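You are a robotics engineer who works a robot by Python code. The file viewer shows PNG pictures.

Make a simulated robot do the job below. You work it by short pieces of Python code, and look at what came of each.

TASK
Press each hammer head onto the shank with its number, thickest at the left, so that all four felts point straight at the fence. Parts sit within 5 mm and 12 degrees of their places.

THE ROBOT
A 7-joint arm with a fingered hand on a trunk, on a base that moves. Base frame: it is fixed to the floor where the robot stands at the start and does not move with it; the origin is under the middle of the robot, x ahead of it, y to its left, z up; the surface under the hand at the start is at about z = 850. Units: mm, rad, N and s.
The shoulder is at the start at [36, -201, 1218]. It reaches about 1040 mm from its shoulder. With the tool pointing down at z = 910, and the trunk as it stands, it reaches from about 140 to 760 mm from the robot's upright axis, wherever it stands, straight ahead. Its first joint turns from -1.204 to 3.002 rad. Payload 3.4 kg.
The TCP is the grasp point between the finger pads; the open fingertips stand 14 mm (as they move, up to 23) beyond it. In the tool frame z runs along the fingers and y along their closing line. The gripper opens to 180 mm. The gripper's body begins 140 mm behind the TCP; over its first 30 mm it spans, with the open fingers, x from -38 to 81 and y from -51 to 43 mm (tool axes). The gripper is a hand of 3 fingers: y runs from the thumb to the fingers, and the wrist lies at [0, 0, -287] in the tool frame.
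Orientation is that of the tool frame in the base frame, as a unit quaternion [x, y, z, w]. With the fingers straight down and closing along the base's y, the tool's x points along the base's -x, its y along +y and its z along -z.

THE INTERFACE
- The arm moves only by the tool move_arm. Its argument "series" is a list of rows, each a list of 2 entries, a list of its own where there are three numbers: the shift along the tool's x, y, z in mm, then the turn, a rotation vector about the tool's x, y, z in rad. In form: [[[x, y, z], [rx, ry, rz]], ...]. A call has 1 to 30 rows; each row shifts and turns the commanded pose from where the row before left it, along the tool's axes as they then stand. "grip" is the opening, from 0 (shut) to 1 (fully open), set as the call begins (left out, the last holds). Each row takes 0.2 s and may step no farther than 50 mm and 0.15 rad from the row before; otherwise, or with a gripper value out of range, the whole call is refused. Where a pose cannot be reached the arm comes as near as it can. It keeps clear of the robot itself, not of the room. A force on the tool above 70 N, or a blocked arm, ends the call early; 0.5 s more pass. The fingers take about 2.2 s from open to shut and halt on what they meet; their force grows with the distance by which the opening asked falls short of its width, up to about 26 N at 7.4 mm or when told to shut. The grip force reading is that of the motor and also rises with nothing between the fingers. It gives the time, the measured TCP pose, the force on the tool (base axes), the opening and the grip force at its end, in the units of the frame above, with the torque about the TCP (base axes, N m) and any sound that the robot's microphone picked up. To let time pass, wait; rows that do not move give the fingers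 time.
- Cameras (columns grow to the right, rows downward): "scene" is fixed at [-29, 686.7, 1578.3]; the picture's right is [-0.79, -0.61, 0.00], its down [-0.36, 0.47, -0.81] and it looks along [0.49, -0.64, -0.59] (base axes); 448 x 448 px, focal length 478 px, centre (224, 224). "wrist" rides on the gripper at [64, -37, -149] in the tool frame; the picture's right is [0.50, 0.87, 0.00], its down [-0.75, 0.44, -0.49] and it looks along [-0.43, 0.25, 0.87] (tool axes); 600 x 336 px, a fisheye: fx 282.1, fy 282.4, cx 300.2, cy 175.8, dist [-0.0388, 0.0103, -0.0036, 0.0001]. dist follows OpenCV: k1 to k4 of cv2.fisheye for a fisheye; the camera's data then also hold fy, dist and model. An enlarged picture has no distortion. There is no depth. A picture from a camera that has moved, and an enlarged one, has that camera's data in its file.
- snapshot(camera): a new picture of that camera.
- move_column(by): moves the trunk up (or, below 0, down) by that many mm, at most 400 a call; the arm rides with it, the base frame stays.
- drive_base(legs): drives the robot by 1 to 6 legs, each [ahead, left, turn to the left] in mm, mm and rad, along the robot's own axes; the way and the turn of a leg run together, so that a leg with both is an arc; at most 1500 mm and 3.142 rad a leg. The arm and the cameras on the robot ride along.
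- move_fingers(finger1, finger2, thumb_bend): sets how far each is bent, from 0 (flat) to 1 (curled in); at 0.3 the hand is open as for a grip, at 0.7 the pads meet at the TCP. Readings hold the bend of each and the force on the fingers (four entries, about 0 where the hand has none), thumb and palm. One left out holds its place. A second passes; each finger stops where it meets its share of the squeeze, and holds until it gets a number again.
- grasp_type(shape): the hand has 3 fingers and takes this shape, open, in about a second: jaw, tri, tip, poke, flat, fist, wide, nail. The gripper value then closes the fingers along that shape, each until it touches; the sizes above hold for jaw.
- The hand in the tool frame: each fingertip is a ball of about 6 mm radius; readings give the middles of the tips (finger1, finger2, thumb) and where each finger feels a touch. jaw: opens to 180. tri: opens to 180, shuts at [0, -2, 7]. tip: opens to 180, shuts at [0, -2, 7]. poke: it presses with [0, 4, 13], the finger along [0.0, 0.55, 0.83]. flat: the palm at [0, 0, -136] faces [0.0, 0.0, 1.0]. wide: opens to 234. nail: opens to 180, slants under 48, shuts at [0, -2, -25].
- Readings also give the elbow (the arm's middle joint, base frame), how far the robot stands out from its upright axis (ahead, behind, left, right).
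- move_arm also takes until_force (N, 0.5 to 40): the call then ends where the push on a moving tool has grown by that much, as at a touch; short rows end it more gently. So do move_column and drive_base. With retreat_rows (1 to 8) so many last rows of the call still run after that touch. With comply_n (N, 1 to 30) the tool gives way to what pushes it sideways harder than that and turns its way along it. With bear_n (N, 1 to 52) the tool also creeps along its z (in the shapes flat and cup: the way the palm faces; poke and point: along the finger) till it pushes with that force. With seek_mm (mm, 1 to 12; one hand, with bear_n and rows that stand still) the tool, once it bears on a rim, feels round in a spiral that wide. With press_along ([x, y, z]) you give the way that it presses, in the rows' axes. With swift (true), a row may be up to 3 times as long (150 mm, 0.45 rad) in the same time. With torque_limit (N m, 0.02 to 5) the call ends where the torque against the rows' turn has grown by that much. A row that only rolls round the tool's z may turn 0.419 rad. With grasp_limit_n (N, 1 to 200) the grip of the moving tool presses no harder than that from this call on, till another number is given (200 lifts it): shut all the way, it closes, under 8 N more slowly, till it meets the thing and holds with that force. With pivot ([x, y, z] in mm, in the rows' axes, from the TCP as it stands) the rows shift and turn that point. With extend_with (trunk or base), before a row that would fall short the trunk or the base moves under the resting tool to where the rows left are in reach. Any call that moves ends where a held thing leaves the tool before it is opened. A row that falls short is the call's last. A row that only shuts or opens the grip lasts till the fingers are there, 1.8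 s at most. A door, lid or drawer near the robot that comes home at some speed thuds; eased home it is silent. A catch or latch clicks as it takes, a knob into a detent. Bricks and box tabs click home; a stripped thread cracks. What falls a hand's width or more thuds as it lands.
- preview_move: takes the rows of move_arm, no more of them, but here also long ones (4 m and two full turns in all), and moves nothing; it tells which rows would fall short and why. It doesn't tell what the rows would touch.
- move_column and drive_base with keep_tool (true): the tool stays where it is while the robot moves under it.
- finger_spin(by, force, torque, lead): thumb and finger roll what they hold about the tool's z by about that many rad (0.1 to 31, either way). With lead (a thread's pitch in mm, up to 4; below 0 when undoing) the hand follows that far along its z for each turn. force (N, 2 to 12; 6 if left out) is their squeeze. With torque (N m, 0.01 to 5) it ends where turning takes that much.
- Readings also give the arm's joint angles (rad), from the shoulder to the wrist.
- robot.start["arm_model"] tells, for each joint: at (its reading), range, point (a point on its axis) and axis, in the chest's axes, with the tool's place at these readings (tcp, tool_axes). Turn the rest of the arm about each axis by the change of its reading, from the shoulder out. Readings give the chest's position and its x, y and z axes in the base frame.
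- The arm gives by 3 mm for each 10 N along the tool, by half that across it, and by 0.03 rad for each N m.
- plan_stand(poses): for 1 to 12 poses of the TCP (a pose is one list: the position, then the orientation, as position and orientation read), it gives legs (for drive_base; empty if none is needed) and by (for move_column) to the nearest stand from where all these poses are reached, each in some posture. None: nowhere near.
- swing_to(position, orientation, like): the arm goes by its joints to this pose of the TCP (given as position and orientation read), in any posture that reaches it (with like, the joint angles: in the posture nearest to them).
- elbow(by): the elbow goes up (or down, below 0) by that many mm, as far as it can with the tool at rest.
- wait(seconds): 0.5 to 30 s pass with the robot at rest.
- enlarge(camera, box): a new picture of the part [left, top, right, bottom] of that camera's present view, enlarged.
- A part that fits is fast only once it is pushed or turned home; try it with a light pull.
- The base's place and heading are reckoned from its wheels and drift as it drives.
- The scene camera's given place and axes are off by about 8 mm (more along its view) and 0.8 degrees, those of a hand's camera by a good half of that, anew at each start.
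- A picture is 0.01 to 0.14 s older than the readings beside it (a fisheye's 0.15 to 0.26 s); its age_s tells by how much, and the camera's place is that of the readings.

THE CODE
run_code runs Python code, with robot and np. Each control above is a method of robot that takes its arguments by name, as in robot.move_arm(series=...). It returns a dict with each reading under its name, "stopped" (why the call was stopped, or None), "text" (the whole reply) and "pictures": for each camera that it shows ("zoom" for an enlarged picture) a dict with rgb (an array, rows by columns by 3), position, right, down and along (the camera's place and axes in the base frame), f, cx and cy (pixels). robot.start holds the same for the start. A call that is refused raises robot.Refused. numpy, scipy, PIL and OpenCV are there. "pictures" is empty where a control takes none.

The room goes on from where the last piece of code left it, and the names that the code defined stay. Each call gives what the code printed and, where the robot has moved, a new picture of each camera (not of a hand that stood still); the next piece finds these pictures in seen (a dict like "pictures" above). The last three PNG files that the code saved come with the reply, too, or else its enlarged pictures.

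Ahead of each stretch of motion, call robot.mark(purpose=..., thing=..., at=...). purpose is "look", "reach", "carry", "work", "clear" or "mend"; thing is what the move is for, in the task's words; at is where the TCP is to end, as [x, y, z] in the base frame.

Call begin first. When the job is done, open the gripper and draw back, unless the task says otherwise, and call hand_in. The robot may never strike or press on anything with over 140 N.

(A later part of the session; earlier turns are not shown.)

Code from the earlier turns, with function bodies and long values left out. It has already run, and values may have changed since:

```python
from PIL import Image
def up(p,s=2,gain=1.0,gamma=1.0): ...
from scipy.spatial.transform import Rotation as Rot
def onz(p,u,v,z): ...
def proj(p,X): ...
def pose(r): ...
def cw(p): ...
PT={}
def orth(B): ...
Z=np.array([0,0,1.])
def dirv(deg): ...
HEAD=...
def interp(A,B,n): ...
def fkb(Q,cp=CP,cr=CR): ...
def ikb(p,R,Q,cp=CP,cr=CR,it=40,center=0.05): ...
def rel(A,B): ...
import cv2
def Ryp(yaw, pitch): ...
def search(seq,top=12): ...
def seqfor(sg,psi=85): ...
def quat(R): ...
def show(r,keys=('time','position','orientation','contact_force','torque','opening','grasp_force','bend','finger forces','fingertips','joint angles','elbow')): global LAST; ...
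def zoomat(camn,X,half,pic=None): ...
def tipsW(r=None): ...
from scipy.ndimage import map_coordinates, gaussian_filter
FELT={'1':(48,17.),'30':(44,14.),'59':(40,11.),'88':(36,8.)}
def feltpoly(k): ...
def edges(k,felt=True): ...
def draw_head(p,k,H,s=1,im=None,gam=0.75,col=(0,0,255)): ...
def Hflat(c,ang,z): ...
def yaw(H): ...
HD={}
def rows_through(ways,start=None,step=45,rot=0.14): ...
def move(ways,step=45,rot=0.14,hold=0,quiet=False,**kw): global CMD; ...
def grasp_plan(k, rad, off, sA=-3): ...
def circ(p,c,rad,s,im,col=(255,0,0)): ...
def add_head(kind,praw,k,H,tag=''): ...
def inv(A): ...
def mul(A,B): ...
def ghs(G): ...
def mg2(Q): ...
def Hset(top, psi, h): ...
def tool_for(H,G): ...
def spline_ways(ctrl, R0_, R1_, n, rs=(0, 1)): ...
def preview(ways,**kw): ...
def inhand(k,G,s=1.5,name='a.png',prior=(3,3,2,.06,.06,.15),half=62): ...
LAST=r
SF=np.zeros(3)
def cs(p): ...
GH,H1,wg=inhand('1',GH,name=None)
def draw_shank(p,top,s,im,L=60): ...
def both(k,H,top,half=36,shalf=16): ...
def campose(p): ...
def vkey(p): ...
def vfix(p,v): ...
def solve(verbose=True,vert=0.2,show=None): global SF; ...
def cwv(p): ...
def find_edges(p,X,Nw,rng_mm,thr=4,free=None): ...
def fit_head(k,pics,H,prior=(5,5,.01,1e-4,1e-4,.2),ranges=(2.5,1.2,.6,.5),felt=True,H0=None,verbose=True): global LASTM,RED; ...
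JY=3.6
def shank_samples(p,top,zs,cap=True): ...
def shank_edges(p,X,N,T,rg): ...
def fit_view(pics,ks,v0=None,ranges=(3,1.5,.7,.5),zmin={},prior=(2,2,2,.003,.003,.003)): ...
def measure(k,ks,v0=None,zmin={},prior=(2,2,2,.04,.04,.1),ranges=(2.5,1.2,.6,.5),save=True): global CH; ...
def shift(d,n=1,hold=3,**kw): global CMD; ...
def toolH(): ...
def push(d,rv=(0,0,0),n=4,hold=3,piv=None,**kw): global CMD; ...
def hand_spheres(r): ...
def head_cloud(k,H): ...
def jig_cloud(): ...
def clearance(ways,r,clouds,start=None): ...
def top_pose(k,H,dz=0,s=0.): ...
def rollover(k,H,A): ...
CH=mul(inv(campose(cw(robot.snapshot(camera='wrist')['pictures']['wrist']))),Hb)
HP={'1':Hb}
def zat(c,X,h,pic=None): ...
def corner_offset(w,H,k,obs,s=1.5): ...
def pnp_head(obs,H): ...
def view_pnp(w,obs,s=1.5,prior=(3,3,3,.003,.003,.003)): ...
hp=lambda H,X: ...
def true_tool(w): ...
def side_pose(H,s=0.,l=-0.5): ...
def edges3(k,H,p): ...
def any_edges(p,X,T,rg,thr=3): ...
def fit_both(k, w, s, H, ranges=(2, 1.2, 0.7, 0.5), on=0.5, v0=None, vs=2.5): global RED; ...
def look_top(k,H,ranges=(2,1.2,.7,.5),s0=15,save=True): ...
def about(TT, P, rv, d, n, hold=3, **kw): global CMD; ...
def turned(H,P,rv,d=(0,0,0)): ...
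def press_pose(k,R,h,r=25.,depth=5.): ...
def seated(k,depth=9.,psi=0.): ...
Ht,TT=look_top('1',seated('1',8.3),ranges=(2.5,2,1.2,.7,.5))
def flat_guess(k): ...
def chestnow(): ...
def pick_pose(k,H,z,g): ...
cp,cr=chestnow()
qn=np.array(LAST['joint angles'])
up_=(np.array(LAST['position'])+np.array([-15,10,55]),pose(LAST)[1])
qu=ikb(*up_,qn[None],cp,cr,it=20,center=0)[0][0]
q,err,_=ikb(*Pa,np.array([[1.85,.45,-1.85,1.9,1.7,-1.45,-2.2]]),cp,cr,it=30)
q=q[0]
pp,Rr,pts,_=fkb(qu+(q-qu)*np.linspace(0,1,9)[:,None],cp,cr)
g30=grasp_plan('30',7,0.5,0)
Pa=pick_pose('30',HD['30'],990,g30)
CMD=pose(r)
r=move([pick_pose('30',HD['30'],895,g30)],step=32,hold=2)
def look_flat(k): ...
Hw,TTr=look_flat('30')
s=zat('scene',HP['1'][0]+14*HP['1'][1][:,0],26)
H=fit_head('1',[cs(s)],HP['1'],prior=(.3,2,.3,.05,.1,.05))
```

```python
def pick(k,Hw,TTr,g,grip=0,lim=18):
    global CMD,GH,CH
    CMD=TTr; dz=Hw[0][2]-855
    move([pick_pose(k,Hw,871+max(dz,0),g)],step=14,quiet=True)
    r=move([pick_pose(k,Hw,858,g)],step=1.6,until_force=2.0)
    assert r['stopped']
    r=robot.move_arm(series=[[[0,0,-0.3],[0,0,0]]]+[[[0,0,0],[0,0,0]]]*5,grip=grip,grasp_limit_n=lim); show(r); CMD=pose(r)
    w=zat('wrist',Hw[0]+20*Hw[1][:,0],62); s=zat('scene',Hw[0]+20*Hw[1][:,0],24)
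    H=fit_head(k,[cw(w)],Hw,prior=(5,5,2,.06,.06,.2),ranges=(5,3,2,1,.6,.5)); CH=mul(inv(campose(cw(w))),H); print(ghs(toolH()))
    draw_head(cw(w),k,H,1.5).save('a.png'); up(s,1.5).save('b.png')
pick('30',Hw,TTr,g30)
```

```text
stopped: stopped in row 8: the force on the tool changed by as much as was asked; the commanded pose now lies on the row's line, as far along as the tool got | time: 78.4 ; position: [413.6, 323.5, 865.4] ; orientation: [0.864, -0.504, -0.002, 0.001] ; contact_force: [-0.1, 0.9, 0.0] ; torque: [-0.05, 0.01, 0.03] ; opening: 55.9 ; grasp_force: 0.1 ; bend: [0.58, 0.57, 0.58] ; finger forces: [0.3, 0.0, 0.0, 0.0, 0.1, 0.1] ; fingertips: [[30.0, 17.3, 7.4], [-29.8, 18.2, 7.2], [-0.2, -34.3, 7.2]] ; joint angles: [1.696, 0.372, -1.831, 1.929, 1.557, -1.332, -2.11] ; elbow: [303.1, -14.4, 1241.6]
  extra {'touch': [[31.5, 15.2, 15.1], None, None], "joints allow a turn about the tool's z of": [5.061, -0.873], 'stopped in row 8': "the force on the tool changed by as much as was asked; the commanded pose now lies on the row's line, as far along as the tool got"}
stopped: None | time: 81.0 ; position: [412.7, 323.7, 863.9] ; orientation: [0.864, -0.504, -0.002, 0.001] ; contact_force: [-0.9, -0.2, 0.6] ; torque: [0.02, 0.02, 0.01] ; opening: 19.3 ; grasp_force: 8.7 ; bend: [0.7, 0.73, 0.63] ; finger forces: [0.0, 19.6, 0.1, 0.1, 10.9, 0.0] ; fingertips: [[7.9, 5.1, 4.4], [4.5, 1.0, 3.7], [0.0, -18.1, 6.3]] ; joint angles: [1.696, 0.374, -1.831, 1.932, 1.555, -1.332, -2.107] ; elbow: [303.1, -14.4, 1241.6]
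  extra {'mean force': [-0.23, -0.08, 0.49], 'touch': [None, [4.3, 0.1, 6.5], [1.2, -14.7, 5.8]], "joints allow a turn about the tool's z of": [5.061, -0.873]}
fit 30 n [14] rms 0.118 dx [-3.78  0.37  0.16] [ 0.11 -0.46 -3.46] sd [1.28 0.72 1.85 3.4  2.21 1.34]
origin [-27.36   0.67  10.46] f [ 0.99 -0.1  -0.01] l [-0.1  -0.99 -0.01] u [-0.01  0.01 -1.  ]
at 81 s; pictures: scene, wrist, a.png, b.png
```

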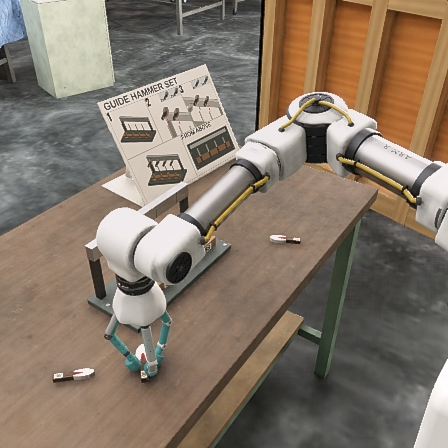

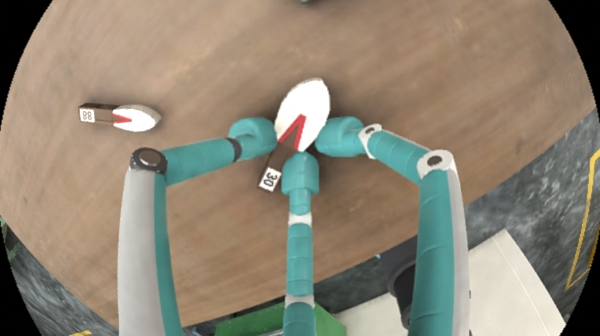

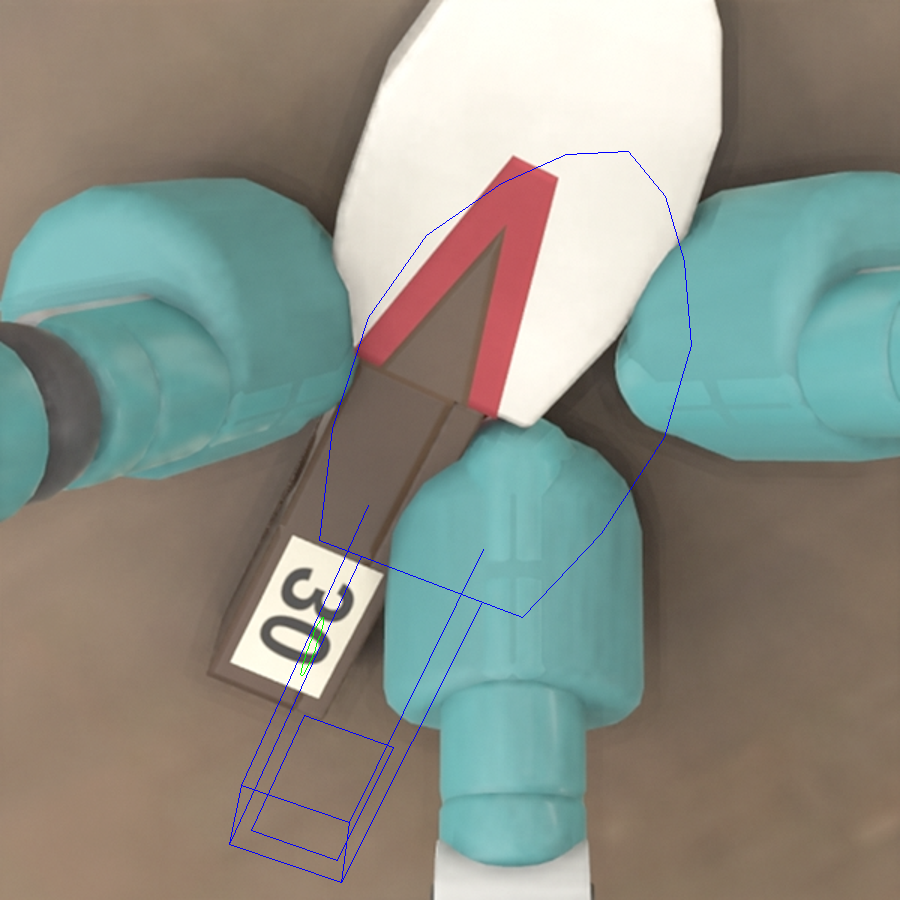

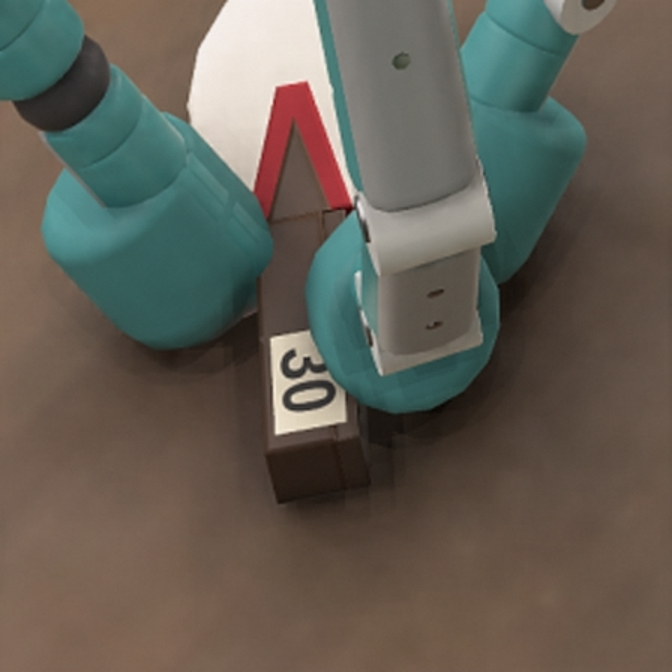

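```python
robot.mark(purpose='mend',thing='hammer head 30',at=[425,305,865])
r=robot.move_arm(series=[[[0,0,-2],[0,0,0]]]+[[[0,0,0],[0,0,0]]]*3,grip=0.31); show(r)
HD['30']=Hflat(Hw[0]+Hw[1][:,0]*13+Hw[1][:,1]*2,yaw(Hw)-7,855)
s=zat('scene',HD['30'][0]+20*HD['30'][1][:,0],26); w=zat('wrist',HD['30'][0]+20*HD['30'][1][:,0],66)
draw_head(cw(w),'30',HD['30'],1.5).save('a.png'); draw_head(cs(s),'30',HD['30'],1.5).save('b.png')
```

```text
stopped: None | time: 82.0 ; position: [413.0, 322.7, 867.4] ; orientation: [0.864, -0.504, -0.002, 0.001] ; contact_force: [-0.7, 0.3, 0.0] ; torque: [-0.02, -0.01, -0.03] ; opening: 55.5 ; grasp_force: 0.1 ; bend: [0.58, 0.58, 0.58] ; finger forces: [0.0, 0.0, 0.0, 0.0, 0.0, 0.1] ; fingertips: [[29.8, 16.8, 7.3], [-30.5, 17.3, 6.4], [-0.3, -34.9, 7.2]] ; joint angles: [1.698, 0.374, -1.827, 1.932, 1.559, -1.333, -2.107] ; elbow: [302.8, -18.5, 1240.6]
  extra {'mean force': [-0.04, -0.28, 0.14], "joints allow a turn about the tool's z of": [5.061, -0.873]}
at 82 s; pictures: scene, wrist, a.png, b.png
```

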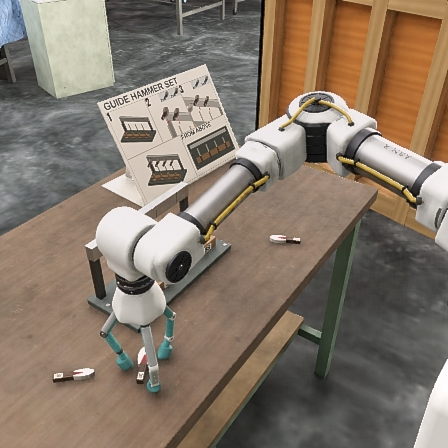

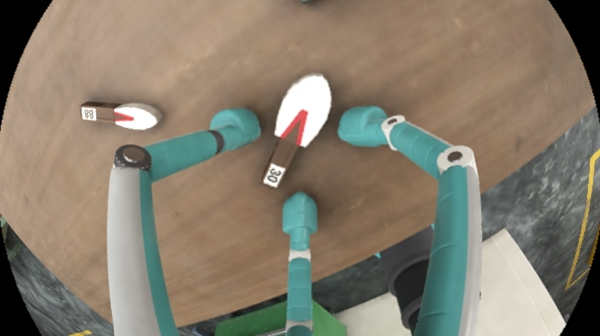

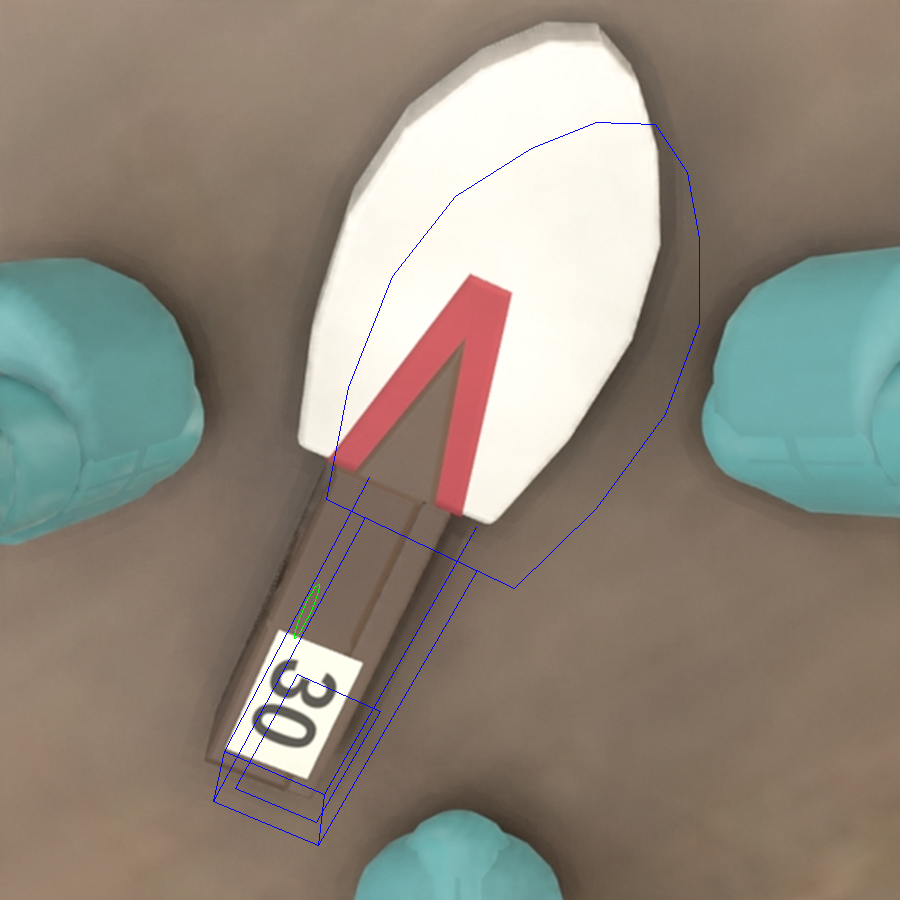

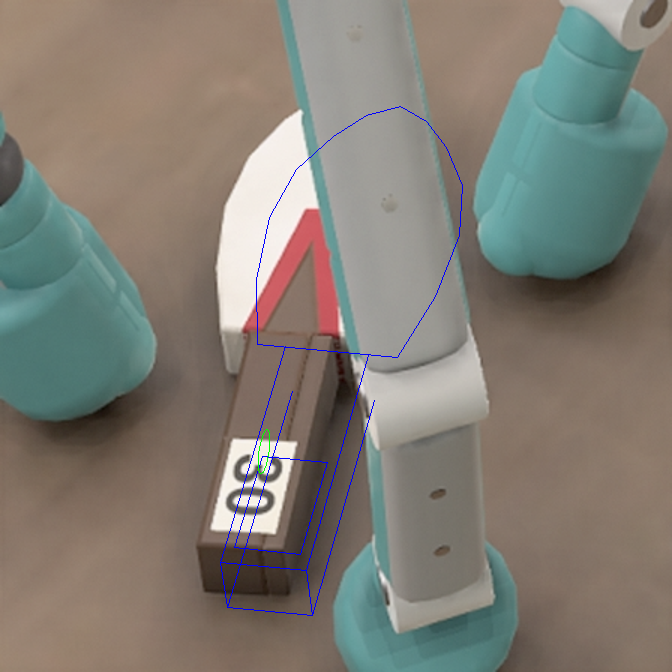

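```python
W_=cw(w)
H=pnp_head([(W_,(-4.4,4.6,5),(279,630),1.5),(W_,(-4.4,-4.6,5),(362,661),1.5),(W_,(-19.5,4.6,5),(226,750),1.5),(W_,(36,2.07,5),(470,274),1.5),(W_,(36,-2.07,5),(512,293),1.5),(W_,(14,10,5),(298,441),1.5),(W_,(14,-10,5),(491,524),1.5)],HD['30'])
H=Hflat(H[0],yaw(H),H[0][2]); Hw=fit_head('30',[W_],H,prior=(5,5,3,.02,.02,.2),ranges=(3,2,1,.6,.5)); print(Hw[0],yaw(Hw),Hw[1][:,2]); Hw=Hflat(Hw[0],yaw(Hw),Hw[0][2]); TTr=true_tool(w); print(TTr[0])
for k in('30','59','88'):
    for sA in(3,5,7,8): print(k,sA,grasp_plan(k,7,0.5,sA))
g30=grasp_plan('30',7,0.5,6.5); CMD=TTr
B=pick_pose('30',Hw,TTr[0][2],g30); print(B[0]-TTr[0])
clearance(interp(CMD,B,4),34,{'head':head_cloud('30',Hw)})
```

```text
pnp rms 1.5660213847448448
fit 30 n [186] rms 0.063 dx [2.11 0.63 3.91] [0.71 0.25 0.56] sd [0.24 0.13 0.47 0.98 0.61 0.14]
[417.05 334.3  853.99] -55.037055842732386 [-0.01 -0.01  1.  ]
[413.63 323.62 865.93]
30 3 {'c': array([25.99, -3.96]), 'ang': np.float64(-8.535915861077257), 'r': np.float64(24.199747935141563), 'A': array([  3, -13]), 'B': array([ 45.31, -19.35]), 'T': array([29.65, 20.46])}
30 5 {'c': array([27.8 , -3.76]), 'ang': np.float64(-7.9511303812607625), 'r': np.float64(24.103240012986777), 'A': array([  5, -13]), 'B': array([ 47.2 , -18.89]), 'T': array([31.21, 20.6 ])}
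30 7 {'c': array([29.38, -3.46]), 'ang': np.float64(-6.9017795546757625), 'r': np.float64(23.831384393262635), 'A': array([  7, -13]), 'B': array([ 48.84, -18.06]), 'T': array([32.3, 20.7])}
30 8 {'c': array([30.14, -3.29]), 'ang': np.float64(-6.30658915928738), 'r': np.float64(23.675557622808604), 'A': array([  8, -13]), 'B': array([ 49.62, -17.6 ]), 'T': array([32.79, 20.74])}
59 3 {'c': array([22.85, -4.23]), 'ang': np.float64(-6.17496319753753), 'r': np.float64(21.203059979209314), 'A': array([  3, -13]), 'B': array([ 40.37, -17.04]), 'T': array([25.19, 17.34])}
59 5 {'c': array([24.74, -4.08]), 'ang': np.float64(-5.68881665267175), 'r': np.float64(21.163141779879773), 'A': array([  5, -13]), 'B': array([ 42.34, -16.72]), 'T': array([26.89, 17.47])}
59 7 {'c': array([26.58, -3.9 ]), 'ang': np.float64(-5.080650700702613), 'r': np.float64(21.087345759129178), 'A': array([  7, -13]), 'B': array([ 44.24, -16.31]), 'T': array([28.49, 17.6 ])}
59 8 {'c': array([27.4 , -3.77]), 'ang': np.float64(-4.560763637611778), 'r': np.float64(20.98505050640445), 'A': array([  8, -13]), 'B': array([ 45.09, -15.96]), 'T': array([29.11, 17.64])}
88 3 {'c': array([19.59, -4.51]), 'ang': np.float64(-2.8960141615821935), 'r': np.float64(18.134942554458522), 'A': array([  3, -13]), 'B': array([ 35.23, -14.63]), 'T': array([20.53, 14.1 ])}
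88 5 {'c': array([21.6 , -4.31]), 'ang': np.float64(-2.3636786341427274), 'r': np.float64(18.237721654930677), 'A': array([  5, -13]), 'B': array([ 37.43, -14.34]), 'T': array([22.37, 14.41])}
88 7 {'c': array([23.51, -4.18]), 'ang': np.float64(-1.8997939823961507), 'r': np.float64(18.218996424730406), 'A': array([  7, -13]), 'B': array([ 39.4 , -14.07]), 'T': array([24.13, 14.52])}
88 8 {'c': array([24.46, -4.12]), 'ang': np.float64(-1.6598463561703753), 'r': np.float64(18.207381431005484), 'A': array([  8, -13]), 'B': array([ 40.39, -13.94]), 'T': array([25.01, 14.58])}
[ 17.13 -15.11   0.  ]
head [7, 5, 4, 2]
table [-1, -1, -1, -1]
at 82 s; pictures: none, as the robot has not moved
```

```python
def down_close(k,Hw,g,grip,lim=22,z=858):
    global CMD,CH
    r=move([pick_pose(k,Hw,z,g)],step=1.6,until_force=2.0)
    assert r['stopped']
    r=robot.move_arm(series=[[[0,0,-0.3],[0,0,0]]]+[[[0,0,0],[0,0,0]]]*5,grip=grip,grasp_limit_n=lim); show(r); CMD=pose(r)
    w=zat('wrist',Hw[0]+20*Hw[1][:,0],62); s=zat('scene',Hw[0]+20*Hw[1][:,0],24)
    H=fit_head(k,[cw(w)],Hw,prior=(5,5,2,.06,.06,.2),ranges=(5,3,2,1,.6,.5)); CH=mul(inv(campose(cw(w))),H); G=toolH(); print(ghs(G))
    print('tips in head',[G[1].T@(np.array(t)-G[0]) for t in r['fingertips']])
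    draw_head(cw(w),k,H,1.5).save('a.png'); up(s,1.5).save('b.png')
move([(B[0]+Z*0.8,B[1])],step=12,quiet=True)
down_close('30',Hw,g30,0.133)
```

```text
stopped: stopped in row 4: the force on the tool changed by as much as was asked; the commanded pose now lies on the row's line, as far along as the tool got | time: 84.4 ; position: [429.6, 309.0, 864.1] ; orientation: [0.855, -0.519, 0.0, -0.001] ; contact_force: [0.5, 0.1, 0.6] ; torque: [-0.01, 0.0, 0.03] ; opening: 55.8 ; grasp_force: 0.1 ; bend: [0.58, 0.57, 0.58] ; finger forces: [0.6, 0.0, 0.0, 0.0, 0.0, 0.0] ; fingertips: [[30.7, 16.8, 6.7], [-30.5, 17.3, 6.4], [-0.3, -34.9, 7.2]] ; joint angles: [1.691, 0.398, -1.827, 1.904, 1.553, -1.333, -2.126] ; elbow: [299.7, -24.8, 1238.5]
  extra {'touch': [[29.7, 17.5, 14.8], None, None], "joints allow a turn about the tool's z of": [5.061, -0.873], 'stopped in row 4': "the force on the tool changed by as much as was asked; the commanded pose now lies on the row's line, as far along as the tool got"}
stopped: None | time: 86.9 ; position: [428.2, 308.6, 864.9] ; orientation: [0.855, -0.519, 0.0, -0.002] ; contact_force: [0.4, -0.2, -0.2] ; torque: [-0.02, -0.03, 0.04] ; opening: 26.8 ; grasp_force: 11.2 ; bend: [0.68, 0.71, 0.63] ; finger forces: [7.7, 5.3, 0.1, 0.1, 10.9, 0.0] ; fingertips: [[9.7, 8.4, 5.2], [-3.3, 5.5, 1.6], [0.1, -20.6, 6.6]] ; joint angles: [1.691, 0.4, -1.826, 1.906, 1.553, -1.333, -2.126] ; elbow: [299.0, -28.1, 1238.4]
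  extra {'mean force': [0.1, 0.02, 0.09], 'touch': [[7.8, 4.1, 6.5], [-3.6, 2.0, 2.9], [2.2, -18.3, 5.6]], "joints allow a turn about the tool's z of": [5.061, -0.873]}
fit 30 n [21] rms 0.095 dx [-0.55 -3.22  0.18] [ 0.34 -0.43  3.29] sd [1.02 0.42 1.46 3.21 1.49 0.43]
origin [-28.61   4.16  10.31] f [ 0.98 -0.18 -0.01] l [-0.18 -0.98 -0.  ] u [-0.01  0.   -1.  ]
tips in head [array([ 36.9 , -11.25,   4.87]), array([24.69, -5.98,  8.55]), array([32.83, 19.02,  3.41])]
at 87 s; pictures: scene, wrist, a.png, b.png
```

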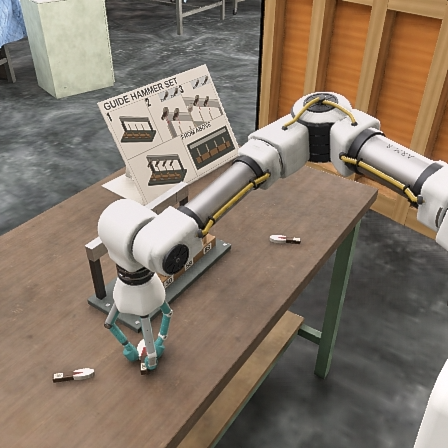

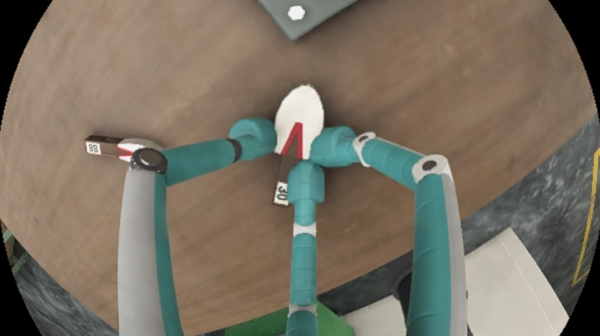

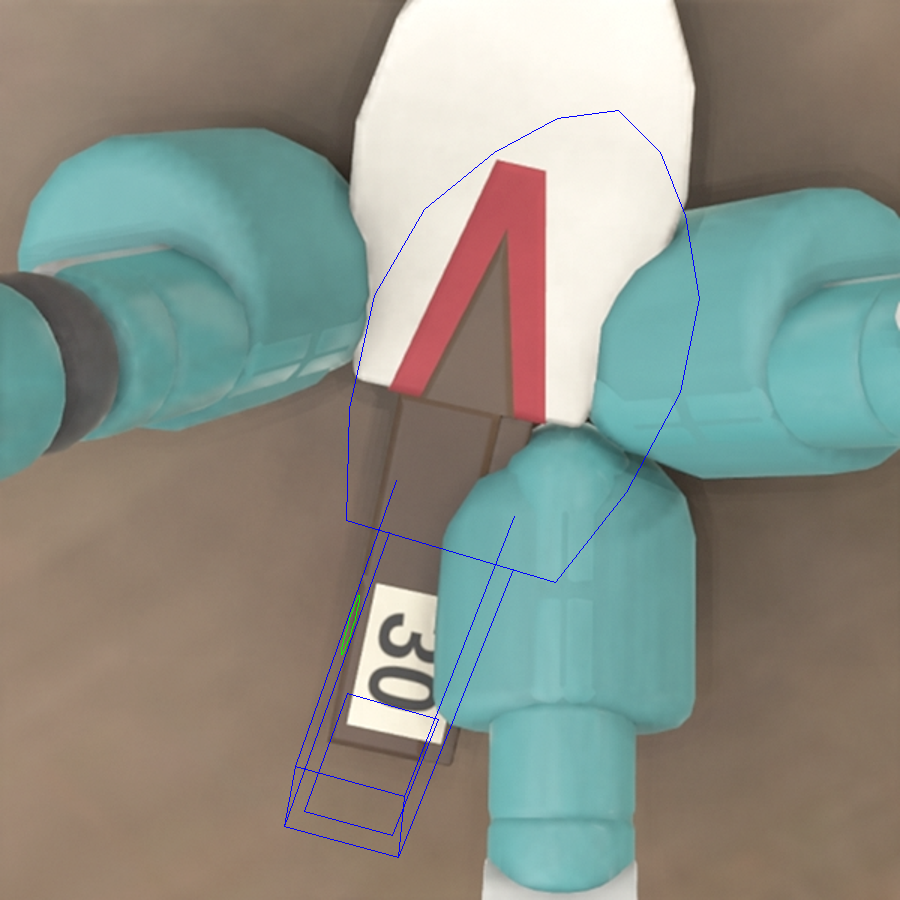

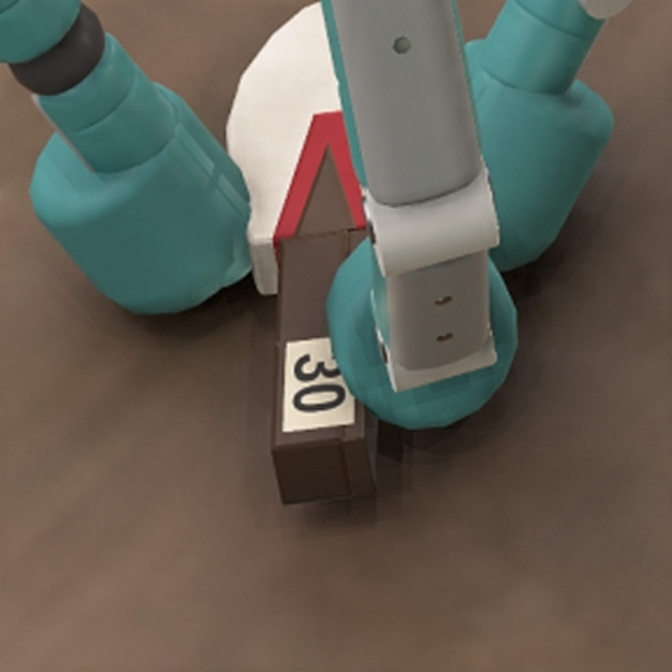

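```python
w=zat('wrist',Hw[0]+20*Hw[1][:,0],62); W_=cw(w)
H=pnp_head([(W_,(-4.4,4.6,5),(376,583),1.5),(W_,(-19.5,-4.6,5),(443,745),1.5),(W_,(-19.5,4.6,5),(347,722),1.5),(W_,(36,2.07,5),(497,160),1.5),(W_,(36,-2.07,5),(546,171),1.5),(W_,(14,10,5),(354,378),1.5),(W_,(14,-10,5),(587,428),1.5)],Hw)
H=fit_head('30',[W_],H,prior=(5,5,3,.2,.2,.2),ranges=(2,1,.6,.5)); CH=mul(inv(campose(W_)),H); G=toolH(); print(ghs(G),H[0])
print('tips in head',[G[1].T@(np.array(t)-G[0]) for t in LAST['fingertips']],'touch',[G[1].T@(np.array(t)-G[0]) for t in LAST['touch']])
draw_head(W_,'30',H,1.5).save('a.png')
```

```text
pnp rms 1.8194231997037547
fit 30 n [108] rms 0.045 dx [-0.02 -0.05  0.32] [-1.3  -0.3   0.03] sd [0.36 0.31 0.74 3.44 0.89 0.13]
origin [-13.7   -0.21   6.1 ] f [ 0.95 -0.3   0.07] l [-0.3  -0.95  0.08] u [ 0.05 -0.1  -0.99] [424.86 321.72 858.39]
tips in head [array([ 19.68, -15.3 ,   1.21]), array([ 7.89, -8.9 ,  4.43]), array([19.21, 15.26,  2.1 ])] touch [array([ 19.24, -10.54,   0.23]), array([ 8.73, -5.39,  3.46]), array([20.46, 12.37,  2.98])]
at 87 s; pictures: a.png
```

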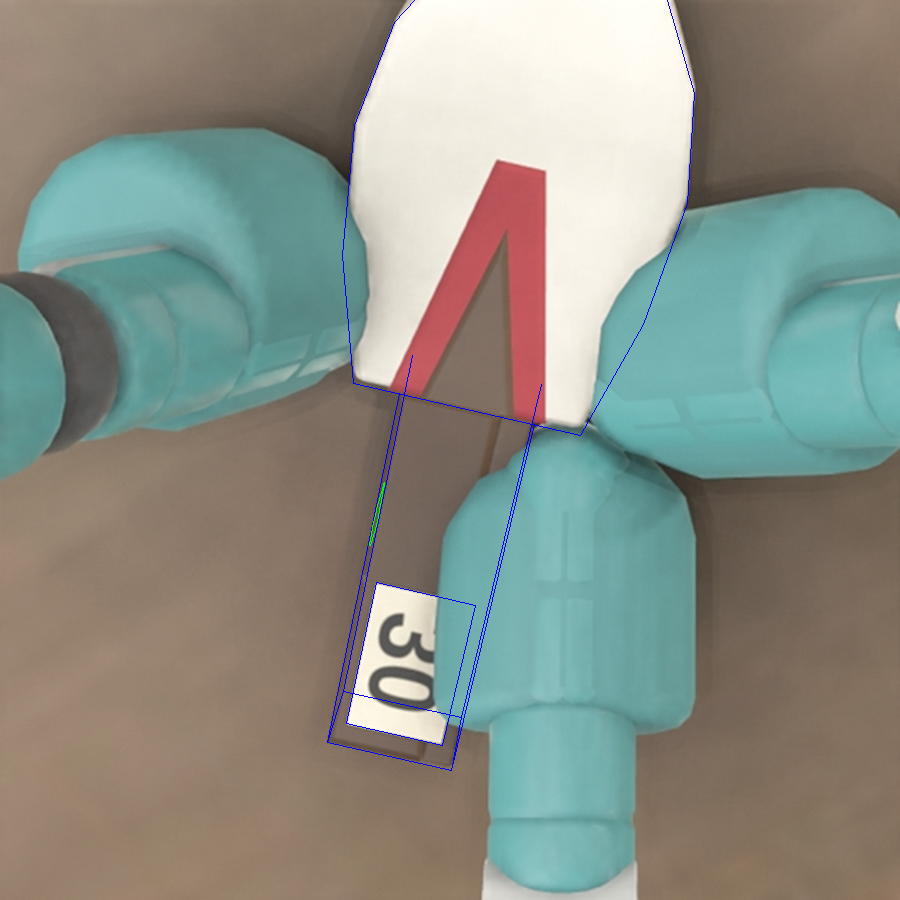

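```python
r=robot.move_arm(series=[[[0,0,0],[0,0,0]]]*2+[[[0,0,-2],[0,0,0]]]+[[[0,0,0],[0,0,0]]]*2,grip=0.31); show(r)
Hg=Hflat(H[0],yaw(H),854.5)
def find_flat(k,Hg,w):
    # coarse start from the red wedge, then the edge fit
    p=cw(w); a=p['rgb'].astype(float); m=((a[...,0]>1.6*a[...,1])&(a[...,0]>1.4*a[...,2])&(a[...,0]>90)).astype(np.uint8)
    n,lab,stt,_=cv2.connectedComponentsWithStats(m); i=1+np.argmax(stt[1:,4]); v,u=np.nonzero(lab==i)
    X=np.array([onz(p,x+.5,y+.5,Hg[0][2]+5) for x,y in zip(u[::5],v[::5])]); best=None; L,wd_=FELT[k]
    c=X.mean(0)
    for da in np.arange(-25,25.1,1):
        f=dirv(yaw(Hg)+da); l=np.cross(Z,f); s_=(X-c)@f; t_=(X-c)@l; front=t_[s_>np.percentile(s_,85)].mean(); back=t_[s_<np.percentile(s_,15)]; sc_=abs(front-(back.max()+back.min())/2)
        if best is None or sc_<best[0]: best=(sc_,da,c+f*(s_.max()-14-L/2)+l*front)
    H=Hflat(best[2],yaw(Hg)+best[1],Hg[0][2])
    H=fit_head(k,[p],H,prior=(5,5,3,.01,.01,.2),ranges=(3,2,1,.6,.5)); return Hflat(H[0],yaw(H),H[0][2])
w=zat('wrist',Hg[0]+20*Hg[1][:,0],66); Hw=find_flat('30',Hg,w); TTr=true_tool(w); print(Hw[0],yaw(Hw),TTr[0])
draw_head(cw(w),'30',Hw,1.5).save('a.png')
g30=grasp_plan('30',7,0.5,1); CMD=TTr
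B=pick_pose('30',Hw,TTr[0][2],g30); print(g30,B[0]-TTr[0])
clearance(interp(CMD,B,4),34,{'head':head_cloud('30',Hw)})
```

```text
stopped: None | time: 89.2 ; position: [430.0, 309.1, 866.5] ; orientation: [0.855, -0.519, 0.0, -0.002] ; contact_force: [0.2, -0.5, 0.2] ; torque: [0.01, -0.01, -0.01] ; opening: 55.5 ; grasp_force: 0.1 ; bend: [0.58, 0.58, 0.57] ; finger forces: [0.0, 0.0, 0.0, 0.0, 0.1, 0.0] ; fingertips: [[29.2, 17.4, 8.5], [-30.0, 16.4, 7.9], [0.3, -33.5, 6.2]] ; joint angles: [1.693, 0.4, -1.824, 1.904, 1.555, -1.335, -2.128] ; elbow: [300.9, -24.8, 1237.9]
  extra {'mean force': [0.02, 0.09, -0.11], "joints allow a turn about the tool's z of": [5.061, -0.873]}
fit 30 n [185] rms 0.066 dx [ 0.3   0.25 -0.03] [ 0.13  0.28 -0.56] sd [0.25 0.07 0.43 0.55 0.43 0.11]
[426.41 324.08 854.47] -47.73243556906922 [431.67 310.27 866.34]
{'c': array([24.12, -4.14]), 'ang': np.float64(-9.020030108049582), 'r': np.float64(24.25846700384928), 'A': array([  1, -13]), 'B': array([ 43.35, -19.72]), 'T': array([28.  , 20.31])} [ 7.9  -6.82  0.  ]
head [0, 0, 0, 1]
table [0, 0, 0, 0]
at 89 s; pictures: scene, wrist, a.png
```

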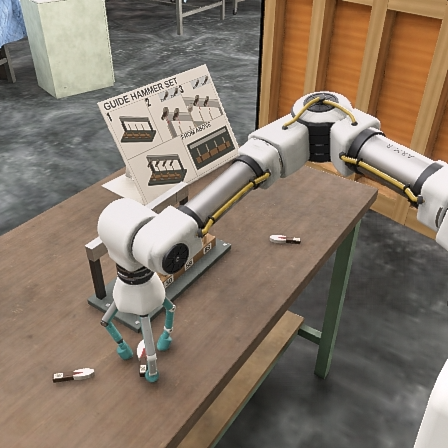

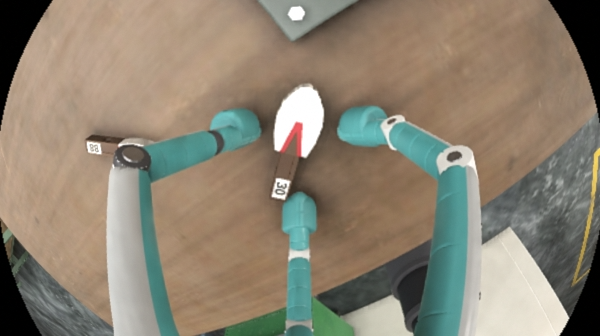

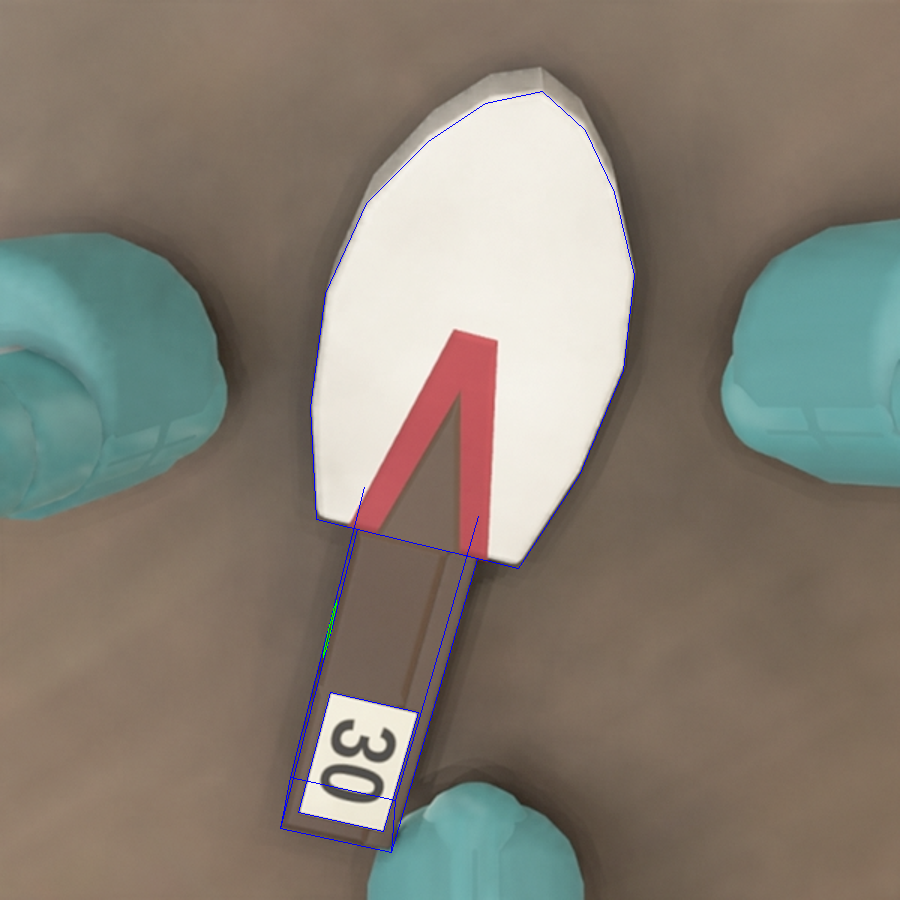

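```python
def bend(r): return float(0.3+(96-r)/223)
def check_grip(k,Hw,ranges=(4,3,2,1,.6,.5)):
    global CH
    w=zat('wrist',Hw[0]+20*Hw[1][:,0],62); s=zat('scene',Hw[0]+20*Hw[1][:,0],24)
    H=fit_head(k,[cw(w)],Hw,prior=(5,5,2,.06,.06,.2),ranges=ranges); CH=mul(inv(campose(cw(w))),H); G=toolH(); print(ghs(G))
    print('tips in head',[G[1].T@(np.array(t)-G[0]) for t in LAST['fingertips']])
    draw_head(cw(w),k,H,1.5).save('a.png'); up(s,1.5).save('b.png'); return H
move([(B[0]+Z*0.5,B[1])],step=12,quiet=True)
r=move([pick_pose('30',Hw,858,g30)],step=1.6,until_force=2.0); assert r['stopped']
r=robot.move_fingers(finger1=bend(20.3),finger2=bend(20.3),thumb_bend=bend(16)); show(r); CMD=pose(r)
H=check_grip('30',Hw)
```

```text
stopped: stopped in row 4: the force on the tool changed by as much as was asked; the commanded pose now lies on the row's line, as far along as the tool got | time: 91.2 ; position: [437.4, 300.9, 864.3] ; orientation: [0.879, -0.476, -0.003, 0.002] ; contact_force: [0.2, -0.5, 0.0] ; torque: [-0.03, 0.02, 0.02] ; opening: 55.8 ; grasp_force: 0.0 ; bend: [0.58, 0.58, 0.57] ; finger forces: [0.2, 0.0, 0.1, 0.1, 0.0, 0.0] ; fingertips: [[30.2, 17.1, 6.5], [-30.0, 16.4, 7.9], [0.3, -33.5, 6.2]] ; joint angles: [1.688, 0.405, -1.822, 1.874, 1.566, -1.342, -2.264] ; elbow: [300.5, -28.1, 1237.7]
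  extra {'touch': [[32.3, 14.1, 15.0], None, None], "joints allow a turn about the tool's z of": [5.236, -0.698], 'stopped in row 4': "the force on the tool changed by as much as was asked; the commanded pose now lies on the row's line, as far along as the tool got"}
stopped: None | time: 92.5 ; position: [437.0, 301.4, 864.2] ; orientation: [0.879, -0.476, -0.003, 0.002] ; contact_force: [0.5, -0.1, 0.5] ; torque: [0.02, 0.04, 0.02] ; opening: 21.9 ; grasp_force: 10.1 ; bend: [0.63, 0.63, 0.64] ; finger forces: [5.0, 5.3, 0.0, 0.0, 10.3, 0.0] ; fingertips: [[19.8, 11.1, 5.7], [-18.7, 10.8, 6.9], [0.1, -20.5, 7.0]] ; joint angles: [1.688, 0.405, -1.822, 1.876, 1.566, -1.342, -2.262] ; elbow: [300.5, -28.1, 1237.7]
  extra {'mean force': [0.41, -0.17, 0.78], 'touch': [[19.0, 7.0, 5.6], [-19.0, 7.1, 7.2], [1.2, -16.4, 7.0]]}
fit 30 n [23] rms 0.111 dx [ 0.69 -0.09  1.73] [-0.22  2.46 -6.5 ] sd [0.92 0.4  1.33 3.2  2.69 0.63]
origin [-24.82  -1.54   7.48] f [ 1.   -0.04  0.04] l [-0.04 -1.   -0.  ] u [ 0.04 -0.   -1.  ]
tips in head [array([ 43.93, -14.53,   3.65]), array([  5.56, -12.59,   0.84]), array([25.66, 17.88,  1.53])]
at 93 s; pictures: scene, wrist, a.png, b.png
```

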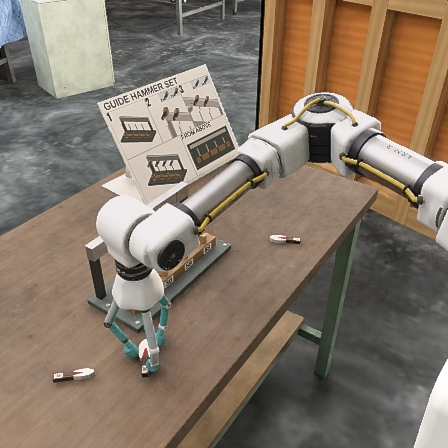

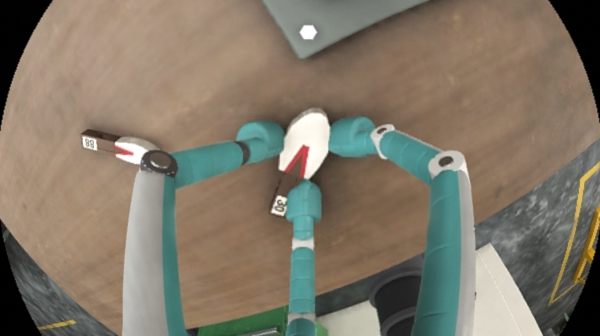

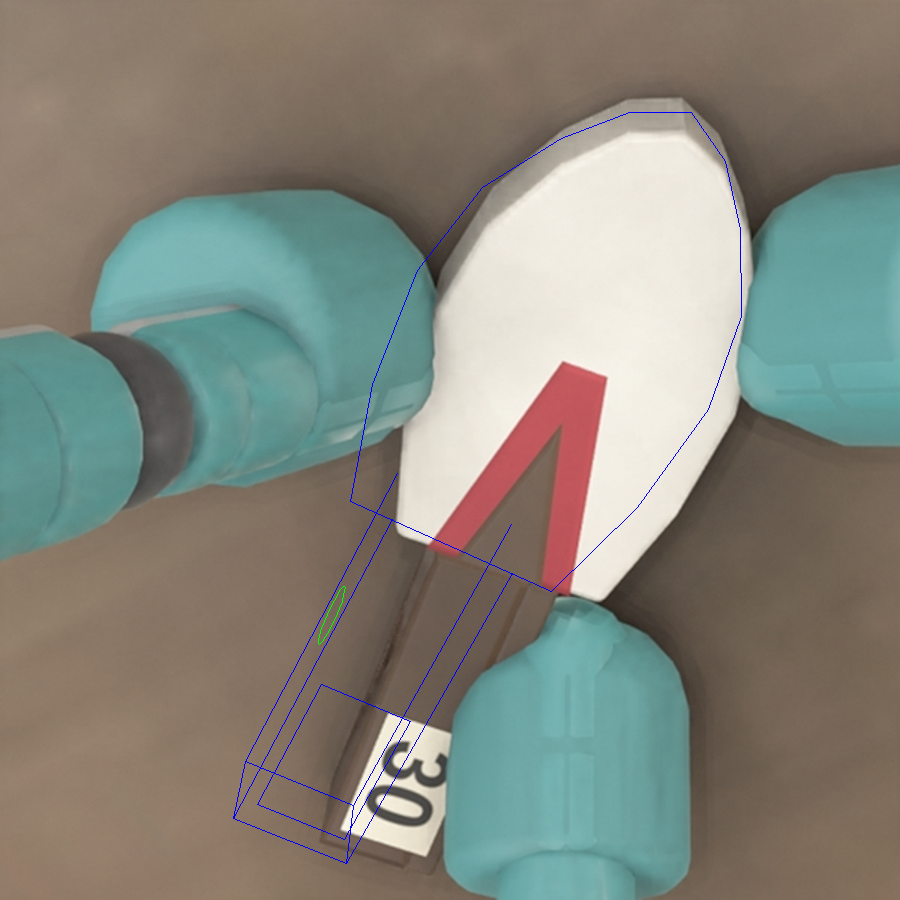

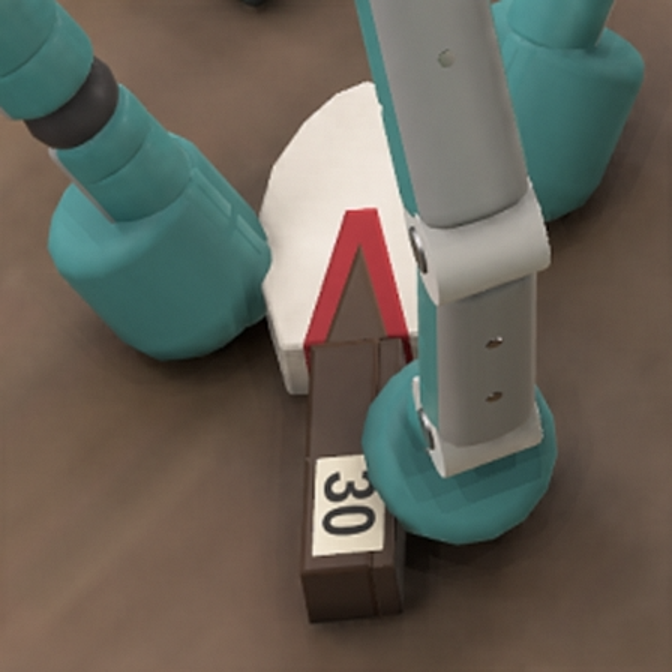

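```python
def coarse(k,p,H,span=8,rot=10):
    # in-plane search: red wedge and white label
    a=gaussian_filter(p['rgb'].astype(float),(1.5,1.5,0)); red=np.clip((a[...,0]-a[...,1])/(a[...,0]+a[...,1]+10)*5-0.6,0,1); L,wd=FELT[k]
    pin=[];pout=[]
    for t in np.linspace(.05,.95,10):
        s_=14+t*L/2; o=(.495-(.347*t))*wd
        for sg in(1,-1): pin.append((s_,sg*(o-.8),5)); pout.append((s_,sg*(o+1.0),5))
    for l in(-.1*wd,0,.1*wd): pin+=[(13+L/2,l,5)]*3; pout+=[(15+L/2,l,5)]*3
    X=np.array(pin+pout); wt=np.r_[np.ones(len(pin)),-np.ones(len(pout))]; best=(-1e9,)
    D=np.array([(x,y,0) for x in np.arange(-span,span+.1,.7) for y in np.arange(-span,span+.1,.7)]); c=np.array([24,0,0.])
    for da in np.arange(-rot,rot+.1,1.5):
        R=Rot.from_rotvec([0,0,np.radians(da)]).as_matrix(); Y=(((X-c)@R.T+c)[None]+D[:,None])@H[1].T+H[0]
        uv=proj(p,Y.reshape(-1,3))-.5; sc_=map_coordinates(red,[uv[:,1],uv[:,0]],order=1,cval=0).reshape(len(D),-1)@wt; i=sc_.argmax()
        if sc_[i]>best[0]: best=(sc_[i],mul(H,(c-R@c+D[i],R)))
    return best[1]
def check_grip(k,Hw=None,save=True,prior=(5,5,2,.06,.06,.2)):
    global CH
    pic=robot.snapshot(camera='wrist')['pictures']['wrist']; Hw=Hw or mul(campose(cw(pic)),CH)
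    w=zat('wrist',Hw[0]+18*Hw[1][:,0],62,pic); H=coarse(k,cw(w),Hw)
    H=fit_head(k,[cw(w)],H,prior=prior,ranges=(2,1,.6,.5)); CH=mul(inv(campose(cw(w))),H); G=toolH(); print(ghs(G))
    print('tips in head',[G[1].T@(np.array(t)-G[0]) for t in LAST['fingertips']])
    if save: draw_head(cw(w),k,H,1.5).save('a.png')
    return H,true_tool(w)
H,TTr=check_grip('30',Hw,save=False)
r=robot.move_fingers(finger1=bend(18),finger2=bend(19),thumb_bend=bend(12.5)); show(r)
robot.mark(purpose='carry',thing='hammer head 30',at=[535,175,1010])
r=robot.move_arm(series=[[[0,0,-5],[0,0,0]],[[0,0,-10],[0,0,0]],[[0,0,-15],[0,0,0]]]+[[[0,0,0],[0,0,0]]]*2); show(r)
H,TTr=check_grip('30')
```

```text
fit 30 n [145] rms 0.05 dx [ 0.18 -1.09 -0.3 ] [ 0.94 -0.05  2.57] sd [0.46 0.25 0.73 1.42 0.68 0.19]
origin [-25.31   5.16   9.57] f [ 0.99 -0.16 -0.  ] l [-0.16 -0.99 -0.02] u [ 0.    0.02 -1.  ]
tips in head [array([ 43.64, -12.84,   4.04]), array([ 5.66, -6.54,  2.81]), array([29.12, 21.42,  1.96])]
stopped: None | time: 93.9 ; position: [437.2, 301.3, 864.7] ; orientation: [0.88, -0.476, -0.001, -0.001] ; contact_force: [-0.7, -0.2, 2.1] ; torque: [0.01, -0.04, -0.02] ; opening: 21.1 ; grasp_force: 12.9 ; bend: [0.63, 0.64, 0.65] ; finger forces: [7.4, 3.9, 0.1, 0.0, 12.9, 0.0] ; fingertips: [[19.9, 11.6, 6.5], [-16.0, 12.4, 6.8], [0.1, -20.2, 7.9]] ; joint angles: [1.688, 0.408, -1.822, 1.881, 1.559, -1.339, -2.26] ; elbow: [299.6, -30.3, 1234.9]
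  extra {'mean force': [0.35, 0.2, 2.88], 'touch': [[18.9, 6.7, 6.7], [-16.7, 7.0, 5.9], [0.4, -16.7, 9.1]]}
stopped: None | time: 95.1 ; position: [438.4, 302.8, 895.5] ; orientation: [0.88, -0.476, -0.002, 0.0] ; contact_force: [-0.5, -0.1, -0.4] ; torque: [-0.01, 0.01, 0.0] ; opening: 20.9 ; grasp_force: 14.3 ; bend: [0.63, 0.64, 0.65] ; finger forces: [9.7, 4.9, 0.0, 0.0, 14.8, 0.0] ; fingertips: [[19.1, 9.3, 6.6], [-17.1, 8.8, 6.9], [0.4, -19.9, 7.1]] ; joint angles: [1.724, 0.415, -1.784, 1.894, 1.607, -1.381, -2.262] ; elbow: [295.3, -29.3, 1249.0]
  extra {'mean force': [-0.52, -0.03, -0.26], 'touch': [[17.5, 7.5, 7.1], [-17.4, 6.1, 6.7], [1.8, -17.3, 8.3]], "joints allow a turn about the tool's z of": [5.236, -0.698]}
fit 30 n [142] rms 0.054 dx [ 0.01 -1.13 -0.97] [ 0.28 -0.66  1.99] sd [0.47 0.24 0.75 1.48 0.69 0.18]
origin [-25.42   1.93  10.46] f [ 0.98 -0.17 -0.01] l [-0.17 -0.98 -0.03] u [-0.01  0.03 -1.  ]
tips in head [array([ 42.62, -14.88,   3.65]), array([ 7.06, -8.11,  3.69]), array([29.27, 17.1 ,  2.43])]
at 95 s; pictures: scene, wrist, a.png
```

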